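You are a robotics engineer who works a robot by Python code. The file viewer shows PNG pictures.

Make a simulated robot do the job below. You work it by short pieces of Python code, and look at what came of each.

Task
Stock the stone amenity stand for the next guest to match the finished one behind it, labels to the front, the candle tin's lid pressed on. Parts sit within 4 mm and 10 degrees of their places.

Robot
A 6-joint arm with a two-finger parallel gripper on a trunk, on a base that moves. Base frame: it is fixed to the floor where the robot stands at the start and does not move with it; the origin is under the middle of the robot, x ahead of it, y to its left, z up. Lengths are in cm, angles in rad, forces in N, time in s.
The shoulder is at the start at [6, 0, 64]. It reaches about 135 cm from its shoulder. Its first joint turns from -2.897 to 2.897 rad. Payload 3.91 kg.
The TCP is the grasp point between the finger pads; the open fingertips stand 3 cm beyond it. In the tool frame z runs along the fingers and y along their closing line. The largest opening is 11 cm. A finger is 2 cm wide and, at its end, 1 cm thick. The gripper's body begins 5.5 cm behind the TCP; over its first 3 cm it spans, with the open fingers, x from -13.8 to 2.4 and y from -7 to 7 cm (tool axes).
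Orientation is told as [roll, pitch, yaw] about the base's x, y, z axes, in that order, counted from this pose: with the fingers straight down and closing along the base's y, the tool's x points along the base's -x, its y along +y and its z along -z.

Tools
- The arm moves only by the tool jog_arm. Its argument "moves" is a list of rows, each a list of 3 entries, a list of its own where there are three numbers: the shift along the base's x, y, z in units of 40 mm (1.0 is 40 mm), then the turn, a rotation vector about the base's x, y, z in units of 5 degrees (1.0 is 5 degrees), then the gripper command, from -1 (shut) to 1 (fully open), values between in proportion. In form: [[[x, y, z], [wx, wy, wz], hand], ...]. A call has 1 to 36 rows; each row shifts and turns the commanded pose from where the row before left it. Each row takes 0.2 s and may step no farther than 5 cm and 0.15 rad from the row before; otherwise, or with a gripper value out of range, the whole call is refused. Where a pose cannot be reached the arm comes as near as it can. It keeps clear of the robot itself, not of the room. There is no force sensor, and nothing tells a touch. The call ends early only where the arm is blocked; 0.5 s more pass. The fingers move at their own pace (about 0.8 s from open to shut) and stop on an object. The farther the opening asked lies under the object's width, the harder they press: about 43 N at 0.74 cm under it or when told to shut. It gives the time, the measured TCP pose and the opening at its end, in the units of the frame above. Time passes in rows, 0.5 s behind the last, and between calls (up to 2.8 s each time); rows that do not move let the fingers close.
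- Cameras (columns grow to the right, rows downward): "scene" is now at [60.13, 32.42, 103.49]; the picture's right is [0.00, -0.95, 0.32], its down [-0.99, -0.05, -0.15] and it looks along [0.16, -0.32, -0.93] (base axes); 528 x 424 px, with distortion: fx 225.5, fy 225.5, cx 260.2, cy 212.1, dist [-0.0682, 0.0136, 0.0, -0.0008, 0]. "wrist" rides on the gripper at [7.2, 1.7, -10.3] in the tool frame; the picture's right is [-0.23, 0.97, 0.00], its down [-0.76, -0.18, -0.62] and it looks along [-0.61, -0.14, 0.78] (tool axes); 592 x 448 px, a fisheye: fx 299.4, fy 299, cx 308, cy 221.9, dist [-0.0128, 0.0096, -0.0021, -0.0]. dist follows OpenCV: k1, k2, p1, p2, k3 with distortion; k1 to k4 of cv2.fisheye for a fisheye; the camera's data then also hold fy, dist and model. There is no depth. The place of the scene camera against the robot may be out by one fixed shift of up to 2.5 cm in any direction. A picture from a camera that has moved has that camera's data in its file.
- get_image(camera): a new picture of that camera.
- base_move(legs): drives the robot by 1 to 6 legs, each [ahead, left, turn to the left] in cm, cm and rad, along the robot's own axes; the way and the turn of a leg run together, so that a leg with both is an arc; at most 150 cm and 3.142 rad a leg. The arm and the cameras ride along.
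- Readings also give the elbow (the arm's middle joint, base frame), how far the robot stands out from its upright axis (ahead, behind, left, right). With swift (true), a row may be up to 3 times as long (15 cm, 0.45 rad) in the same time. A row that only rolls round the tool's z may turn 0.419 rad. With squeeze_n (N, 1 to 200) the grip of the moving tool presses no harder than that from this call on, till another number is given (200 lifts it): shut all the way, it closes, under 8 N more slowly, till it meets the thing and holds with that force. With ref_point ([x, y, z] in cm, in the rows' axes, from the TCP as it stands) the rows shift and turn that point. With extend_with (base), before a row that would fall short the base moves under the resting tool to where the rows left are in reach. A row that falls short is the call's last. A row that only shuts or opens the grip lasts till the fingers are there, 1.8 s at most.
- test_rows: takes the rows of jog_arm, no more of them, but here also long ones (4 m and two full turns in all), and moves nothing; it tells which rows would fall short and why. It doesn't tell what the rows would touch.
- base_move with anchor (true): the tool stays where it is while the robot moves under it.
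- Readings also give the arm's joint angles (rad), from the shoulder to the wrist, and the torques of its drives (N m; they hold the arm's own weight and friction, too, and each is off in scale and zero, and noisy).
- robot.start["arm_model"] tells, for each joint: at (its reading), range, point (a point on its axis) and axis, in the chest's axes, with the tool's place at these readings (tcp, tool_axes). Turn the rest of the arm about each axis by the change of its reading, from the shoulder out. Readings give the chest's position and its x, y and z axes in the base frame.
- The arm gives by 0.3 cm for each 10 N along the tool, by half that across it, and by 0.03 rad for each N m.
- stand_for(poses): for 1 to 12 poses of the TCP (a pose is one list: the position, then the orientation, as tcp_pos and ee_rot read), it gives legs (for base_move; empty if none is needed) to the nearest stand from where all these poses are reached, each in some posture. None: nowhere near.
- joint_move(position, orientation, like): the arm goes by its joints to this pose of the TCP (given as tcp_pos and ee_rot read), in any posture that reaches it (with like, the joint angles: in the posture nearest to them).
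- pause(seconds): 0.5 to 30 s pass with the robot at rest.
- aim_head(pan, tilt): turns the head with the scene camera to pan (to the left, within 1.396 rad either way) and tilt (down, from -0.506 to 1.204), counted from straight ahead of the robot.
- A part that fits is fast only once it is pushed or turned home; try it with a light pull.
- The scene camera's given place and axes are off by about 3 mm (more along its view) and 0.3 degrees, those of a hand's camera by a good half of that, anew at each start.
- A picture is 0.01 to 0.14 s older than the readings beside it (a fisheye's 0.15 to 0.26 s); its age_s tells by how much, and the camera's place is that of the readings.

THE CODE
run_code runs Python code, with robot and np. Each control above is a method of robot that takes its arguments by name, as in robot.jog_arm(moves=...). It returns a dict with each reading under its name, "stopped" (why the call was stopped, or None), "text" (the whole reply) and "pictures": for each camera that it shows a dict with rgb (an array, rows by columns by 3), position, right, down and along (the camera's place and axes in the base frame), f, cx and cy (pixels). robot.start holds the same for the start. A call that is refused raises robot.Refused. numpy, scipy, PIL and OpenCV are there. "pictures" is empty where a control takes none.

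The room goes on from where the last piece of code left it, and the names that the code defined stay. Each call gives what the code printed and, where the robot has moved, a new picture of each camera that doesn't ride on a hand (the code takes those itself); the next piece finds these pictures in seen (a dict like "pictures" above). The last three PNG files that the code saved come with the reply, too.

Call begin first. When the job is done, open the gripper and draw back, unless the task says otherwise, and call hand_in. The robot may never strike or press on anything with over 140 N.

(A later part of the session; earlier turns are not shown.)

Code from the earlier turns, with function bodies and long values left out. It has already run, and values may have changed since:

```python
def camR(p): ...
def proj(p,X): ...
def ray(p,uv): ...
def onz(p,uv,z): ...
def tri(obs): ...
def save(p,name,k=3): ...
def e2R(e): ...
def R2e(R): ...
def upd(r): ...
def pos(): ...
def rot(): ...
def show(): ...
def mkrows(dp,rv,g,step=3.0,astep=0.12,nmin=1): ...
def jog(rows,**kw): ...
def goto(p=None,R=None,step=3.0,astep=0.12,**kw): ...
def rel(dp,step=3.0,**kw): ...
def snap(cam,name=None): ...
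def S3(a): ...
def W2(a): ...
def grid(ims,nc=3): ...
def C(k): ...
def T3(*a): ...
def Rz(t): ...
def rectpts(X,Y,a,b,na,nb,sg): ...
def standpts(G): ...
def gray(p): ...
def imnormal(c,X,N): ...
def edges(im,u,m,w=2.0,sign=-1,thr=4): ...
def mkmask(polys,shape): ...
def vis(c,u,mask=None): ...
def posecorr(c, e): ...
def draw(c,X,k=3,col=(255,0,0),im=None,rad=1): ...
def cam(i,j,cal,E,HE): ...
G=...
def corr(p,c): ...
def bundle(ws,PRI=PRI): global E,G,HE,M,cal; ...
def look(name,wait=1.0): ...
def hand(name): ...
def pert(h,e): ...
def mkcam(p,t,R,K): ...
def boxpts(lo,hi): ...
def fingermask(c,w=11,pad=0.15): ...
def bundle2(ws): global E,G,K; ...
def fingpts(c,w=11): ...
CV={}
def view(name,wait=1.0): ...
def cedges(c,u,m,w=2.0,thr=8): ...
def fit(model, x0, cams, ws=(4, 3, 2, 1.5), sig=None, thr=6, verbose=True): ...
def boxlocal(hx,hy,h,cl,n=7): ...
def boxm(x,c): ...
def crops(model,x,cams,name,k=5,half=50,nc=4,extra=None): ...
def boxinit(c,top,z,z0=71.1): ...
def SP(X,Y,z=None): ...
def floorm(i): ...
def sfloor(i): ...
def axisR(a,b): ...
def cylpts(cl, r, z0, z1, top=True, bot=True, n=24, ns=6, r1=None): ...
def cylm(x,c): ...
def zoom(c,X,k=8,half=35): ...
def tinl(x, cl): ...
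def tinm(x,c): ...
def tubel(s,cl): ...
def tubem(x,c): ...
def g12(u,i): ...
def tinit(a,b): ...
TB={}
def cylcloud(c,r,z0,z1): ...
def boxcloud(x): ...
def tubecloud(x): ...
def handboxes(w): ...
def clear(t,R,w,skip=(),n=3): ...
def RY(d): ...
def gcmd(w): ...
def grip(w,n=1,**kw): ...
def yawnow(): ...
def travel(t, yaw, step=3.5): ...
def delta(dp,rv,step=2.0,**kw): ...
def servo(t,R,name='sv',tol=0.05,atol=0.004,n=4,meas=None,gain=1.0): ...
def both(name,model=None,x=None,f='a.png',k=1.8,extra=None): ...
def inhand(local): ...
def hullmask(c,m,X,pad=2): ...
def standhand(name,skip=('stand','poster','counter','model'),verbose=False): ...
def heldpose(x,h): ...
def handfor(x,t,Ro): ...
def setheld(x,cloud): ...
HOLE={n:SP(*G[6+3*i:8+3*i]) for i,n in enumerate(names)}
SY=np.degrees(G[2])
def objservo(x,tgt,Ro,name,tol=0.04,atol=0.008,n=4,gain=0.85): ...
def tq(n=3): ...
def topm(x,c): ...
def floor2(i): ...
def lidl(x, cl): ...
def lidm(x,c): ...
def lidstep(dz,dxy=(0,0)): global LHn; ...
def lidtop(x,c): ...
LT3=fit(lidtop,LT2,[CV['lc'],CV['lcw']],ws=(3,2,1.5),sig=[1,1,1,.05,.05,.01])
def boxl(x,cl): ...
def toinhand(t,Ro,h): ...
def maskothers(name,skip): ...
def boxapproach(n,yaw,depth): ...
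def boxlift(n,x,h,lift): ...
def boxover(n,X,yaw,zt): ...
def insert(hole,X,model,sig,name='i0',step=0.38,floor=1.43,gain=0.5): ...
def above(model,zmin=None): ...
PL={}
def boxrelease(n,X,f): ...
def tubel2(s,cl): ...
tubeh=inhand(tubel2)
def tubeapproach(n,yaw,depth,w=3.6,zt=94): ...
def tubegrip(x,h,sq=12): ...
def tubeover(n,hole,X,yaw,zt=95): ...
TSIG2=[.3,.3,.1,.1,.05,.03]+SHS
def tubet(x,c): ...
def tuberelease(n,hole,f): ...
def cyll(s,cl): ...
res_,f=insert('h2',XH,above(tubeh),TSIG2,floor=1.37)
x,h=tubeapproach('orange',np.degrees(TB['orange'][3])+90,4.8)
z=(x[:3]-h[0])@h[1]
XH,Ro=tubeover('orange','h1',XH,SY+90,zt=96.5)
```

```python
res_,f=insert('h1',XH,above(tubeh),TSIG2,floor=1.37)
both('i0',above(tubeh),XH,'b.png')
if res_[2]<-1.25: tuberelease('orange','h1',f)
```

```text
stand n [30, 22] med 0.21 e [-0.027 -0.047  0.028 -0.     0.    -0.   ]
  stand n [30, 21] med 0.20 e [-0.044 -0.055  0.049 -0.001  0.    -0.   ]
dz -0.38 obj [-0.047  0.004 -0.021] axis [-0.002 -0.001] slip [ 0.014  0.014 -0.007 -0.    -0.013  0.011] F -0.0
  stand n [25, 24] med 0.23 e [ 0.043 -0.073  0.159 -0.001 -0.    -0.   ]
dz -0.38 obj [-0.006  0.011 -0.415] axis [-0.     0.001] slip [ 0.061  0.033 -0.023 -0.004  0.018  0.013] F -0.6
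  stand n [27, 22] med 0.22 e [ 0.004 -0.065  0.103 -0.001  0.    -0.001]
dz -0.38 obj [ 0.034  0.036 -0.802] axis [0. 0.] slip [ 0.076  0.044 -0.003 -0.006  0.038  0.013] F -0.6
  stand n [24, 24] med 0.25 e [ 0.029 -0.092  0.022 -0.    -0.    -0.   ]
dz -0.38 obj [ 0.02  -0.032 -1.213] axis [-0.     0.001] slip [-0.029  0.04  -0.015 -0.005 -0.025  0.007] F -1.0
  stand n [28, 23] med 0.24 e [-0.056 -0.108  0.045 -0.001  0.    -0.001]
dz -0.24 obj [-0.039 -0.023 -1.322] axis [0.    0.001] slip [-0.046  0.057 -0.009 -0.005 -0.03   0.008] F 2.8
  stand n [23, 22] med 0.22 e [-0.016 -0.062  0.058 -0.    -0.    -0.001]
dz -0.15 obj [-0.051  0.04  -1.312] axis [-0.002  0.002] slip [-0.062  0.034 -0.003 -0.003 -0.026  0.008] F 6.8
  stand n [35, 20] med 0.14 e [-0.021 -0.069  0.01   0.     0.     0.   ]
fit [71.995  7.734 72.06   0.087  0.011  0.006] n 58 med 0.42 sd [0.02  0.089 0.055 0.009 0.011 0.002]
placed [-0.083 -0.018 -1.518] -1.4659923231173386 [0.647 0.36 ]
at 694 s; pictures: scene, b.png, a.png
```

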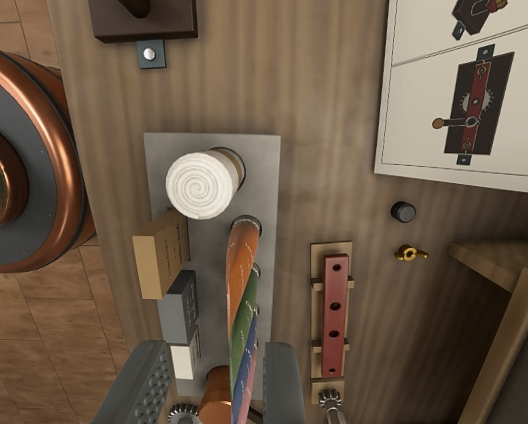

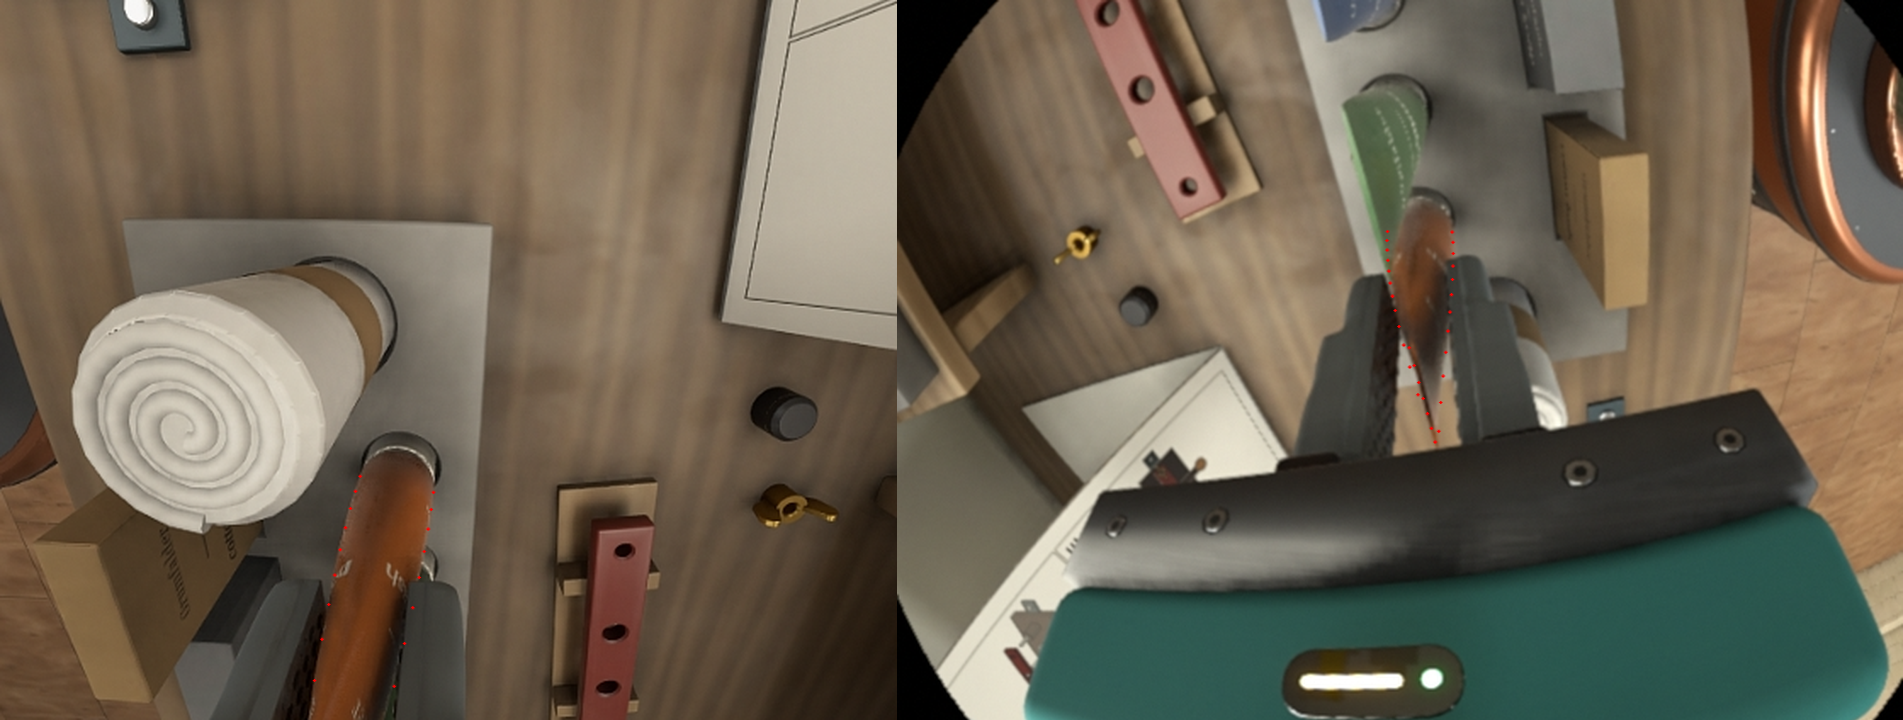

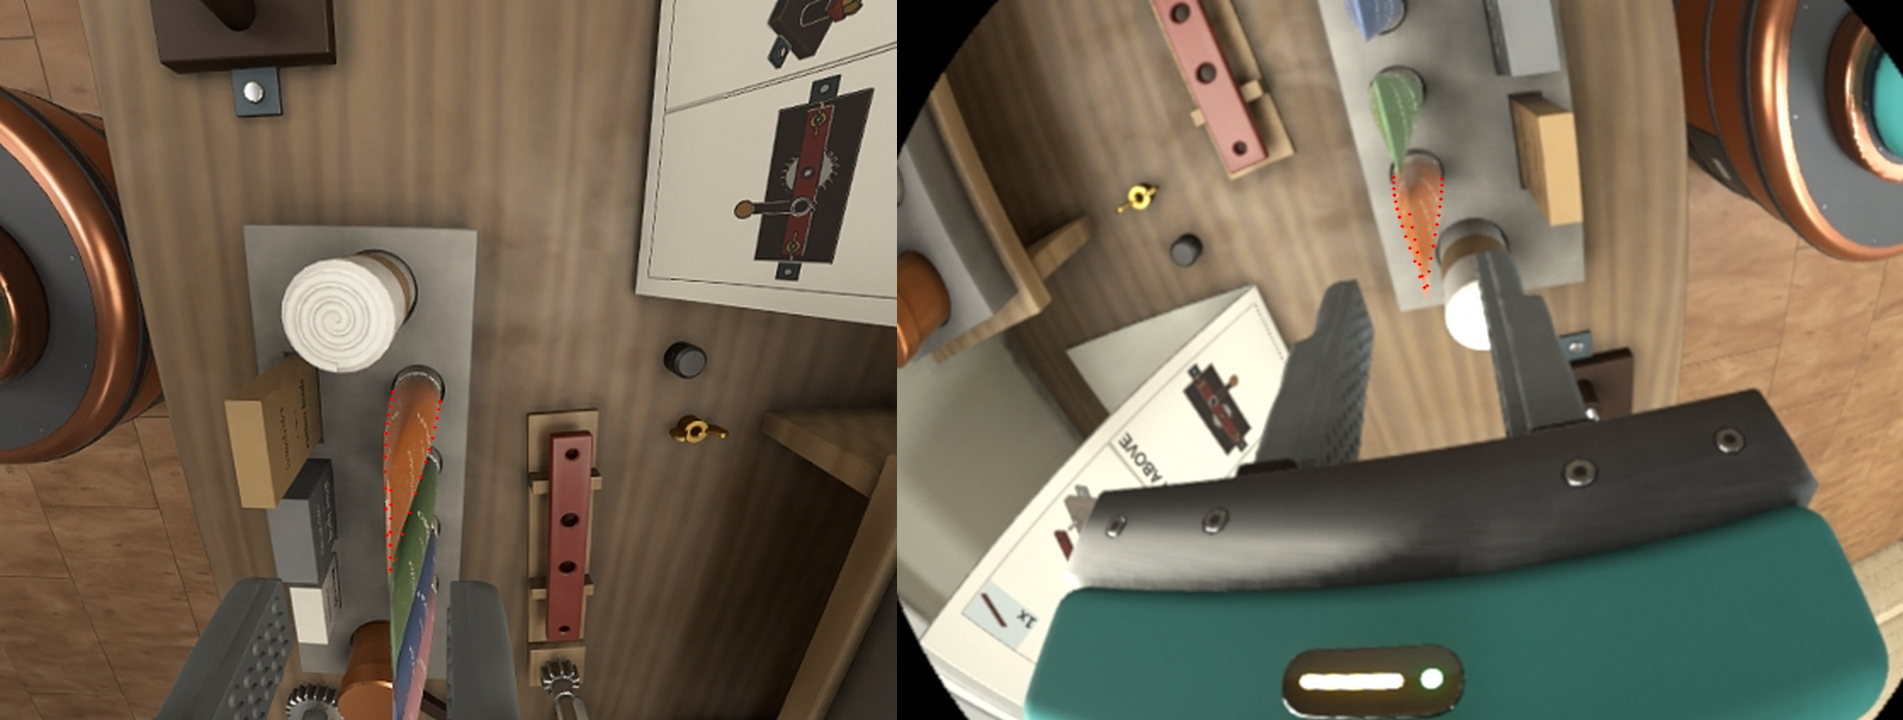

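```python
delta([0,0,97-pos()[2]],[0,0,0]);grip(11)
travel([78,1,96],SY);view('z0');standhand('z0')
goto([64,0,96]);view('z1');standhand('z1')
goto([72,-1,98]);view('z2');standhand('z2')
zc=[CV['z%d%s'%(i,s)] for i in range(3) for s in ('','w')]
for n,hn in [('pink','h4'),('blue','h3'),('green','h2'),('orange','h1')]:
    x=fit(tubet,np.r_[HOLE[hn][:2],G[3]-1.42,G[2],0,0],zc,ws=(2.5,1.5),sig=[.3,.3,.3,.1,.05,.05],verbose=False);PL[n]=x
    print(n,x[:3]-HOLE[hn],'yaw',round(np.degrees(x[3]-G[2]),1),'tilt',np.degrees(x[4:]))
for n in ('white','grey','kraft'):
    x=fit(above(boxm),PL[n],zc,ws=(2,1.5),sig=[1,1,1,.1,.01,.01,.001],verbose=False);print(n,x[:3]-HOLE[n],round(np.degrees(x[3]-G[2]),1))
x=fit(above(cylm),PL['towel'],zc,ws=(2,1.5),sig=[1,1,1,.005,.001],verbose=False);print('towel',x[:3]-HOLE['T'])
x=fit(lidtop,LT3,zc,ws=(2,1.5),sig=[1,1,1,.05,.05,.01],verbose=False);print('lid',x[:3]-HOLE['C'],x[3:5])
save(CV['z0'],'a.png',3)
goto([82,3,104]);goto([91,5,104]);view('z3');goto([91,-5,104]);view('z4');show()
save(np.hstack([CV['z3']['rgb'],CV['z4']['rgb']]),'b.png',1.8)
goto([76,-3,104])
```

```text
stand n [28, 27] med 0.12 e [-0.077 -0.024  0.023  0.     0.    -0.001]
  stand n [43, 32] med 0.15 e [-0.028 -0.042  0.015  0.     0.    -0.001]
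  stand n [32, 31] med 0.24 e [-0.022 -0.006  0.022  0.     0.     0.   ]
pink [ 0.014 -0.013 -1.266] yaw 1.1 tilt [-0.085 -0.228]
blue [ 0.045  0.046 -1.447] yaw -0.3 tilt [ 0.303 -0.438]
green [ 0.058 -0.02  -1.425] yaw -0.1 tilt [-0.11  -0.588]
orange [-0.04  -0.027 -1.455] yaw -1.6 tilt [-0.071 -0.322]
white [ 0.033 -0.007 -1.385] 0.4
grey [ 0.029 -0.045 -1.4  ] 0.7
kraft [-0.011 -0.001 -1.387] 0.3
towel [ 0.007  0.022 -1.366]
lid [-0.049  0.047  4.24 ] [ 0.005 -0.005]
t 711.8 tcp [91.07, -5.17, 103.97] rot [0.012, -0.001, 0.114] w 11.02 q [0.063, 0.464, 0.0, 1.009, 0.012, 1.665, -0.176] elbow [36.53, -1.9, 114.89]
at 714 s; pictures: scene, a.png, b.png
```

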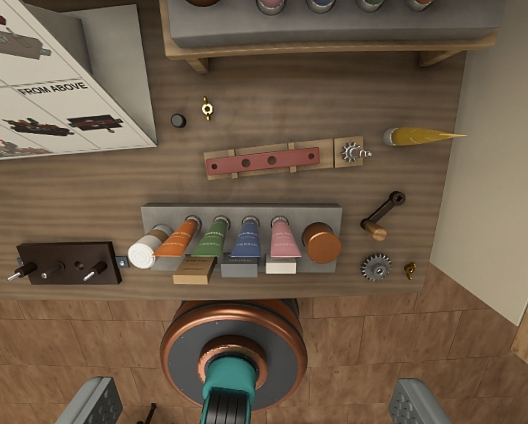

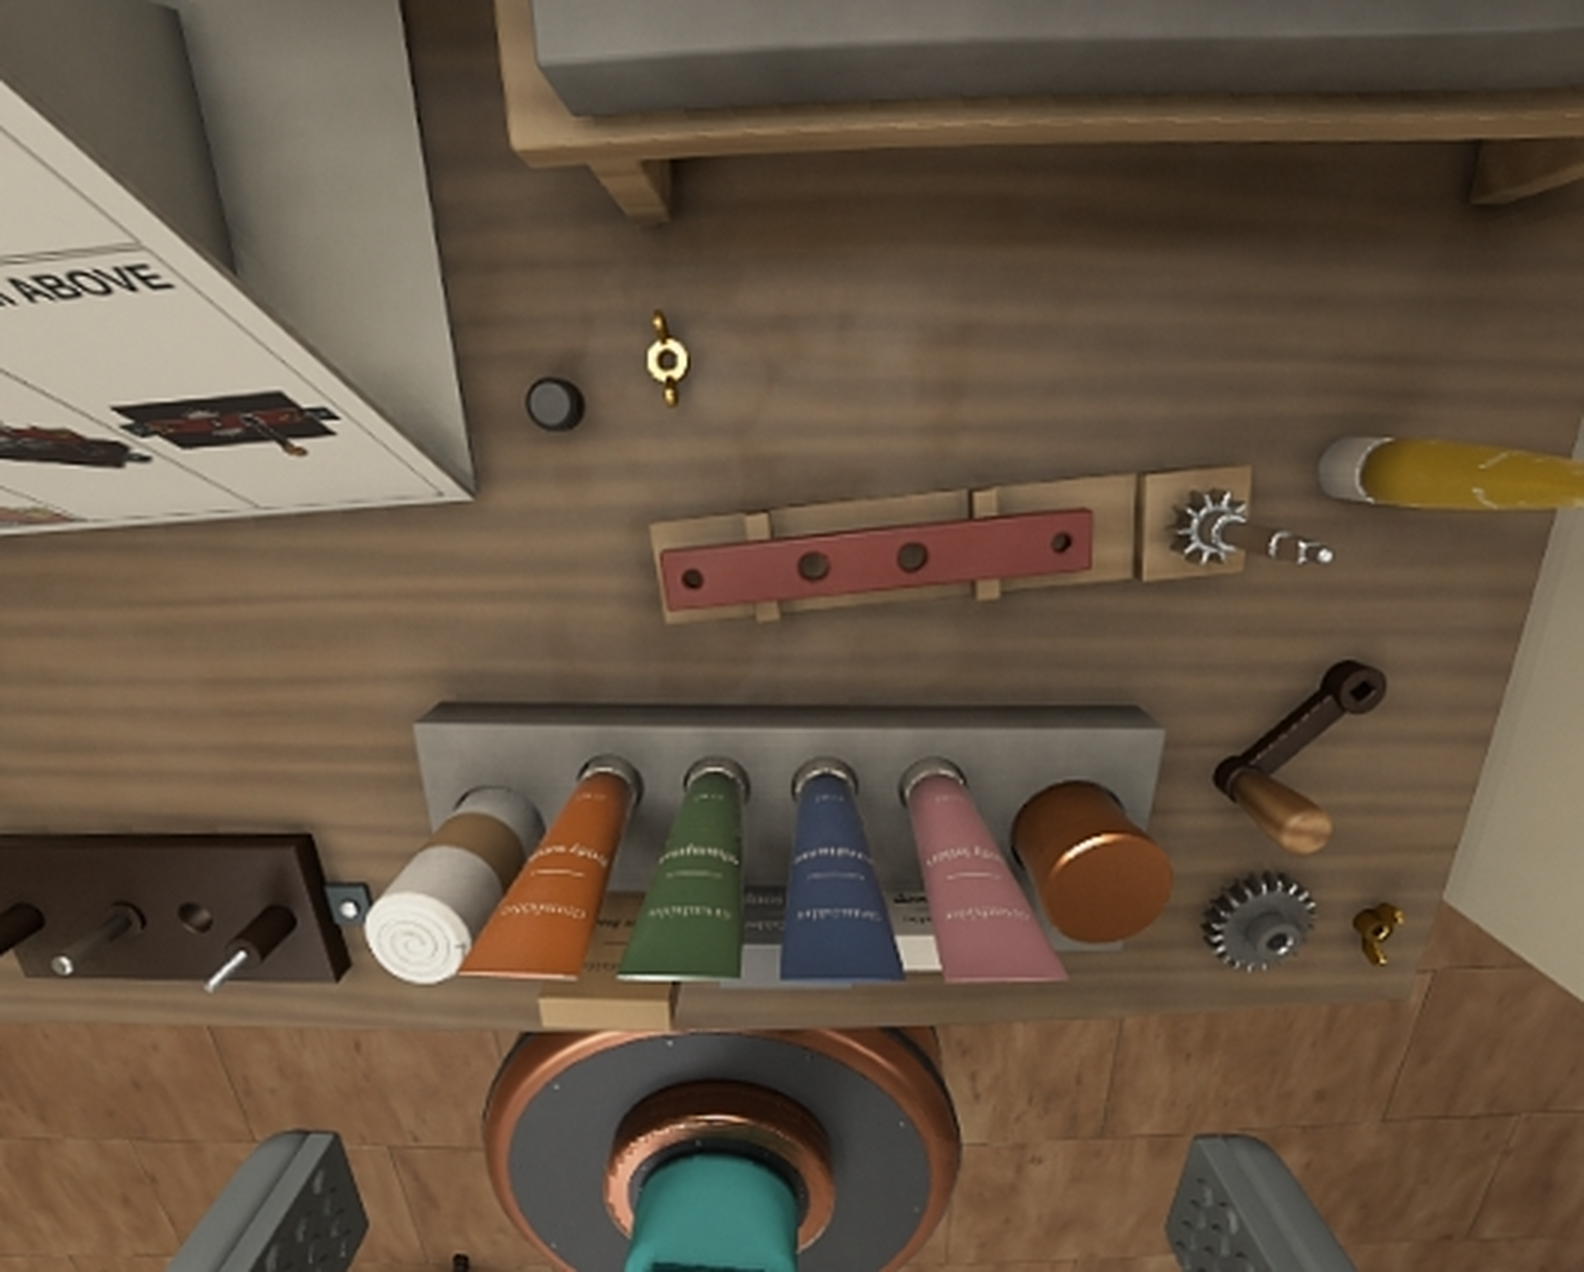

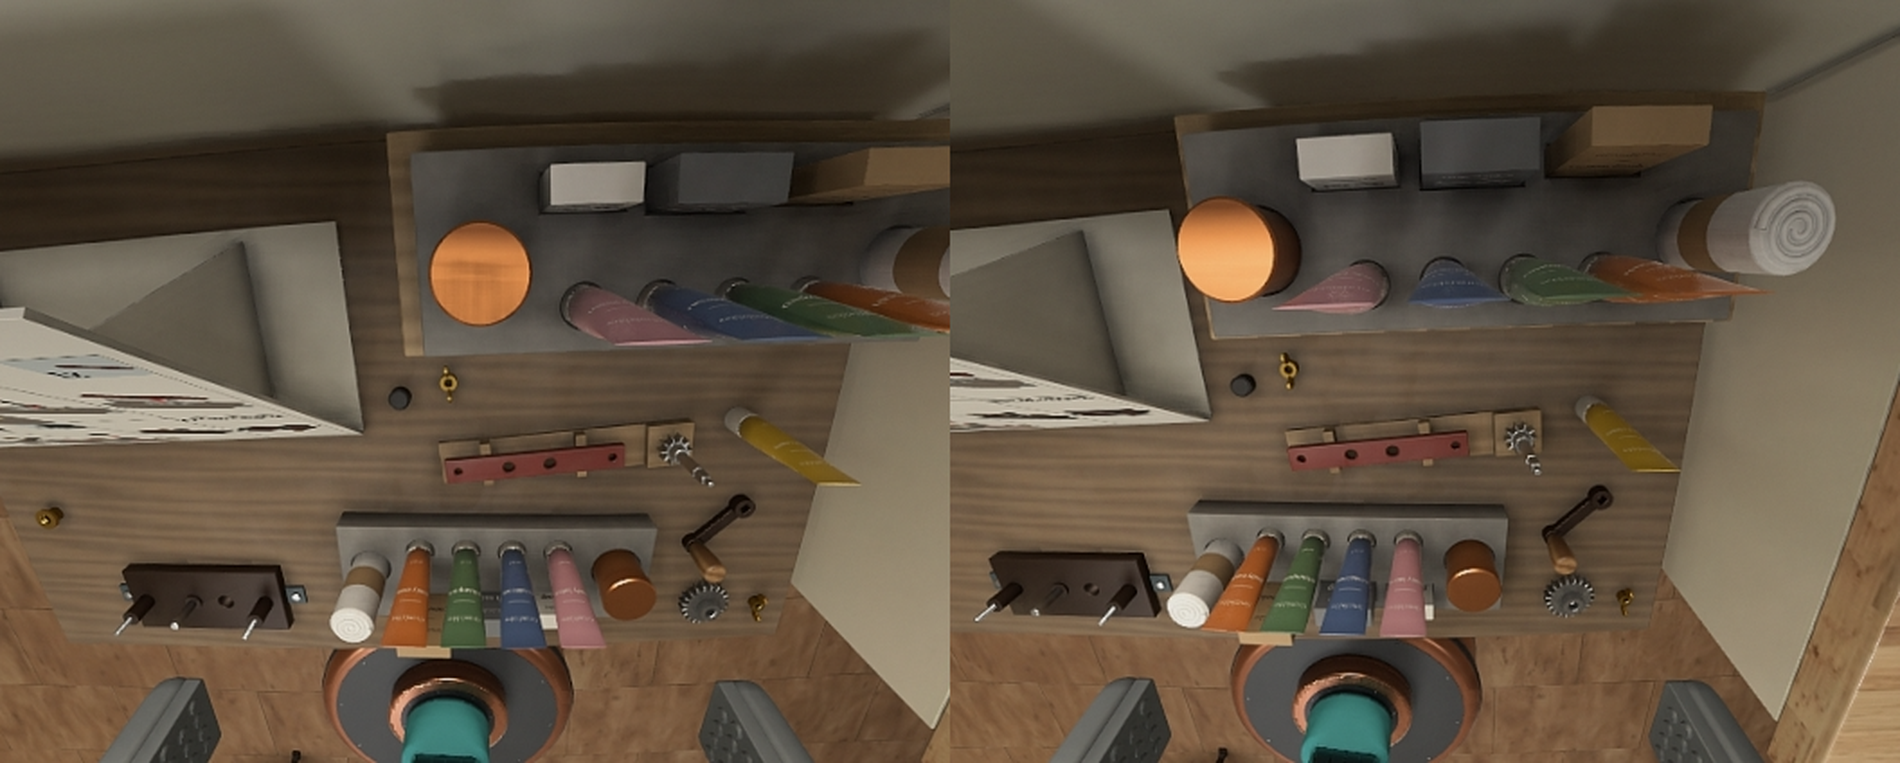

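```python
def g18(u,i): return (np.array(u)+.5)/1.8-.5-np.array([528*i,0])
Xl,_=tri([(CV['z3'],g18((480,274),0)),(CV['z4'],g18((1226,249),1))])
ML=fit(lidtop,[*Xl,0,0,2.4],[CV['z3'],CV['z4']],ws=(3,2,1.5),sig=[1,1,1,.001,.001,.005])
c1=tri([(CV['z3'],g18((550,164),0)),(CV['z4'],g18((1297,138),1))])[0];c2=tri([(CV['z3'],g18((645,203),0)),(CV['z4'],g18((1394,174),1))])[0];m=(c1+c2)/2
MW=fit(lambda x,c:(lambda a:(a[0],a[1],a[2]&(a[0][:,2]>x[2]+4.1)))(boxm(x,c)),[m[0],m[1],m[2]-4.13,0.155,0.94,2.34,4.13],[CV['z3'],CV['z4']],ws=(3,2,1.5),sig=[1,1,1,.1,.01,.01,.001])
print('model lid over white top',ML[2]-MW[2]-MW[6],'ours',LT3[2]-PL['white'][2]-PL['white'][6])
goto([44,2,106],RY(0));r=upd(robot.aim_head(pan=0,tilt=-0.45));upd(robot.pause(seconds=2));show()
save(snap('scene'),'a.png',3)
```

```text
fit [99.885  5.35  86.71   0.     0.     2.398] n 72 med 0.06 sd [0.007 0.01  0.027 0.001 0.001 0.004]
fit [104.953   0.08   81.113   0.157   0.941   2.34    4.13 ] n 56 med 0.09 sd [0.011 0.009 0.037 0.006 0.007 0.007 0.001]
model lid over white top 1.4668986982527015 ours 1.505897044010461
t 719.8 tcp [43.92, 2.16, 105.76] rot [0.008, -0.001, -0.001] w 11.02 q [-0.051, -0.365, 0.0, 1.923, 0.007, 1.58, 0.051] elbow [-11.11, -0.86, 121.1]
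at 720 s; pictures: scene, a.png
```

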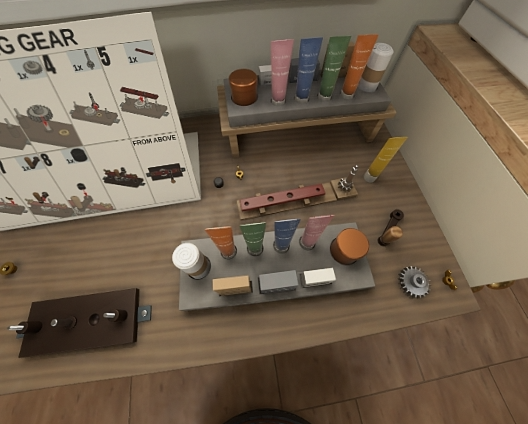

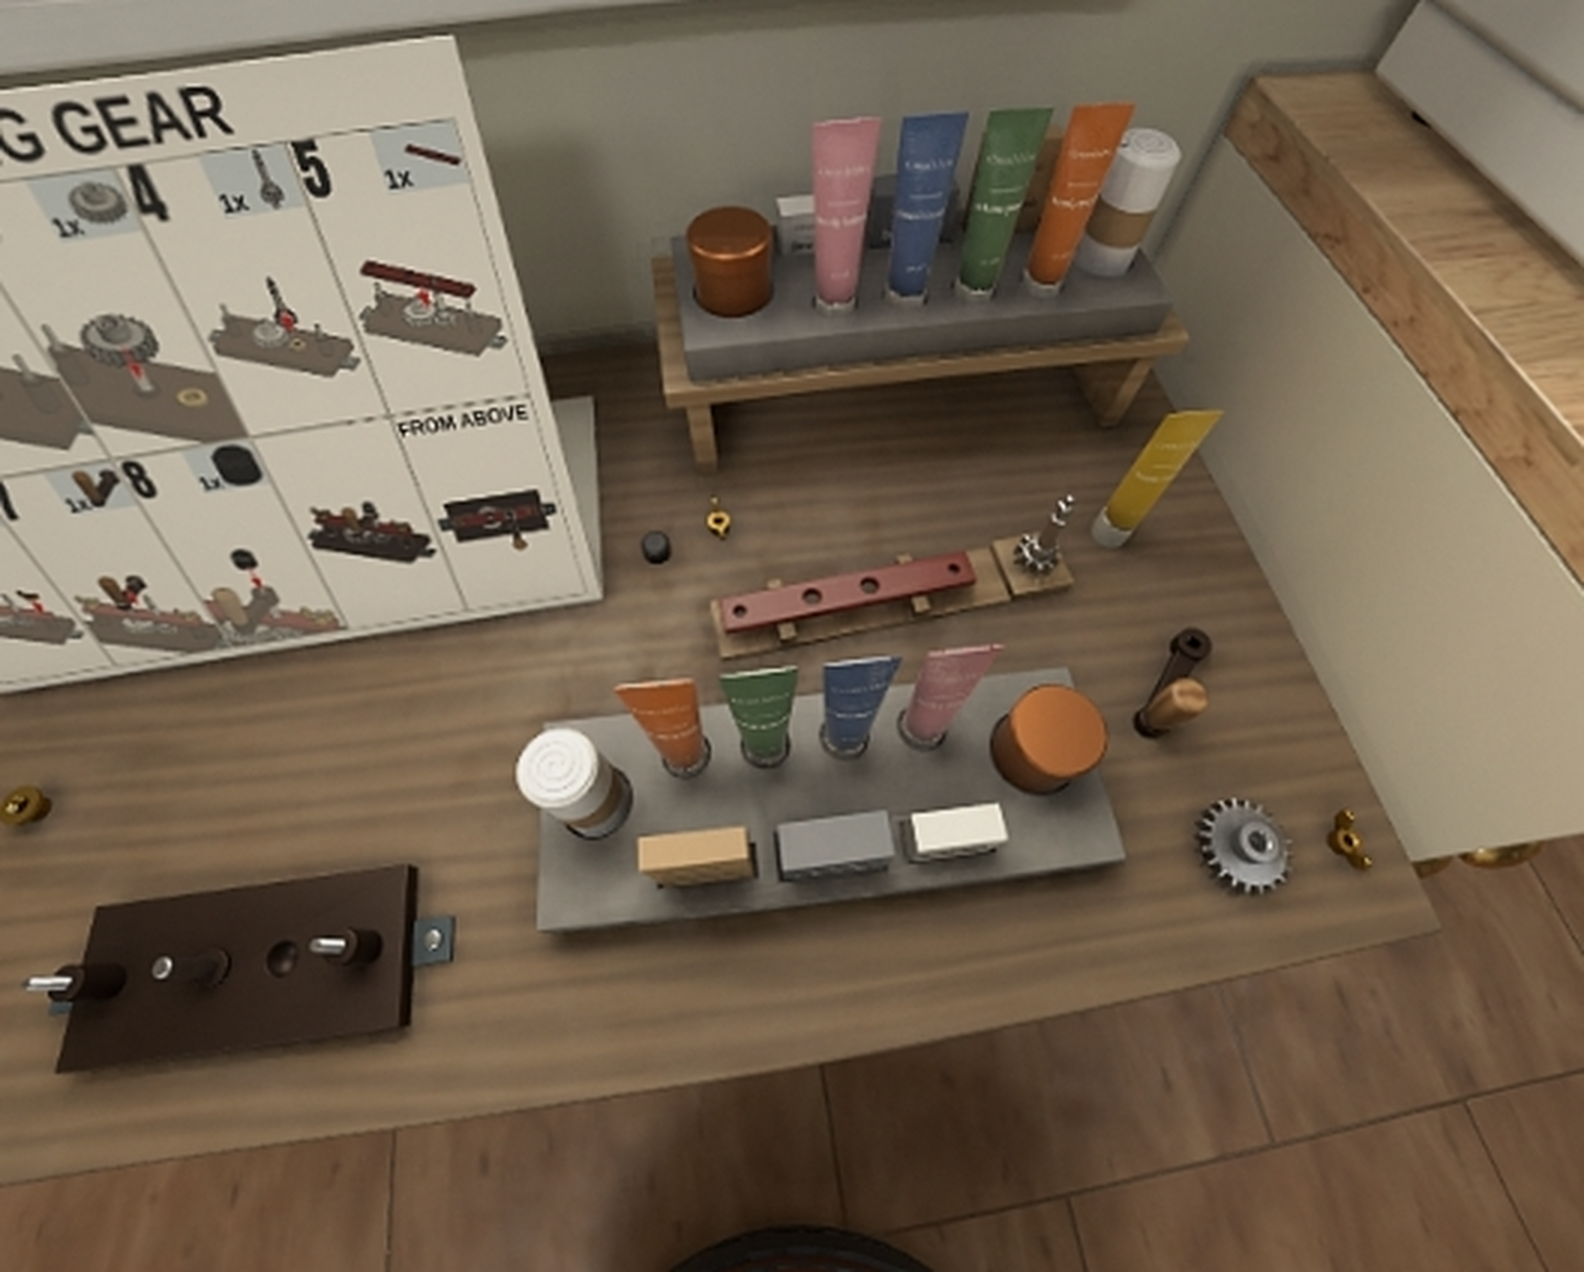

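Request:
hand_in()

```text
Handed in.
```

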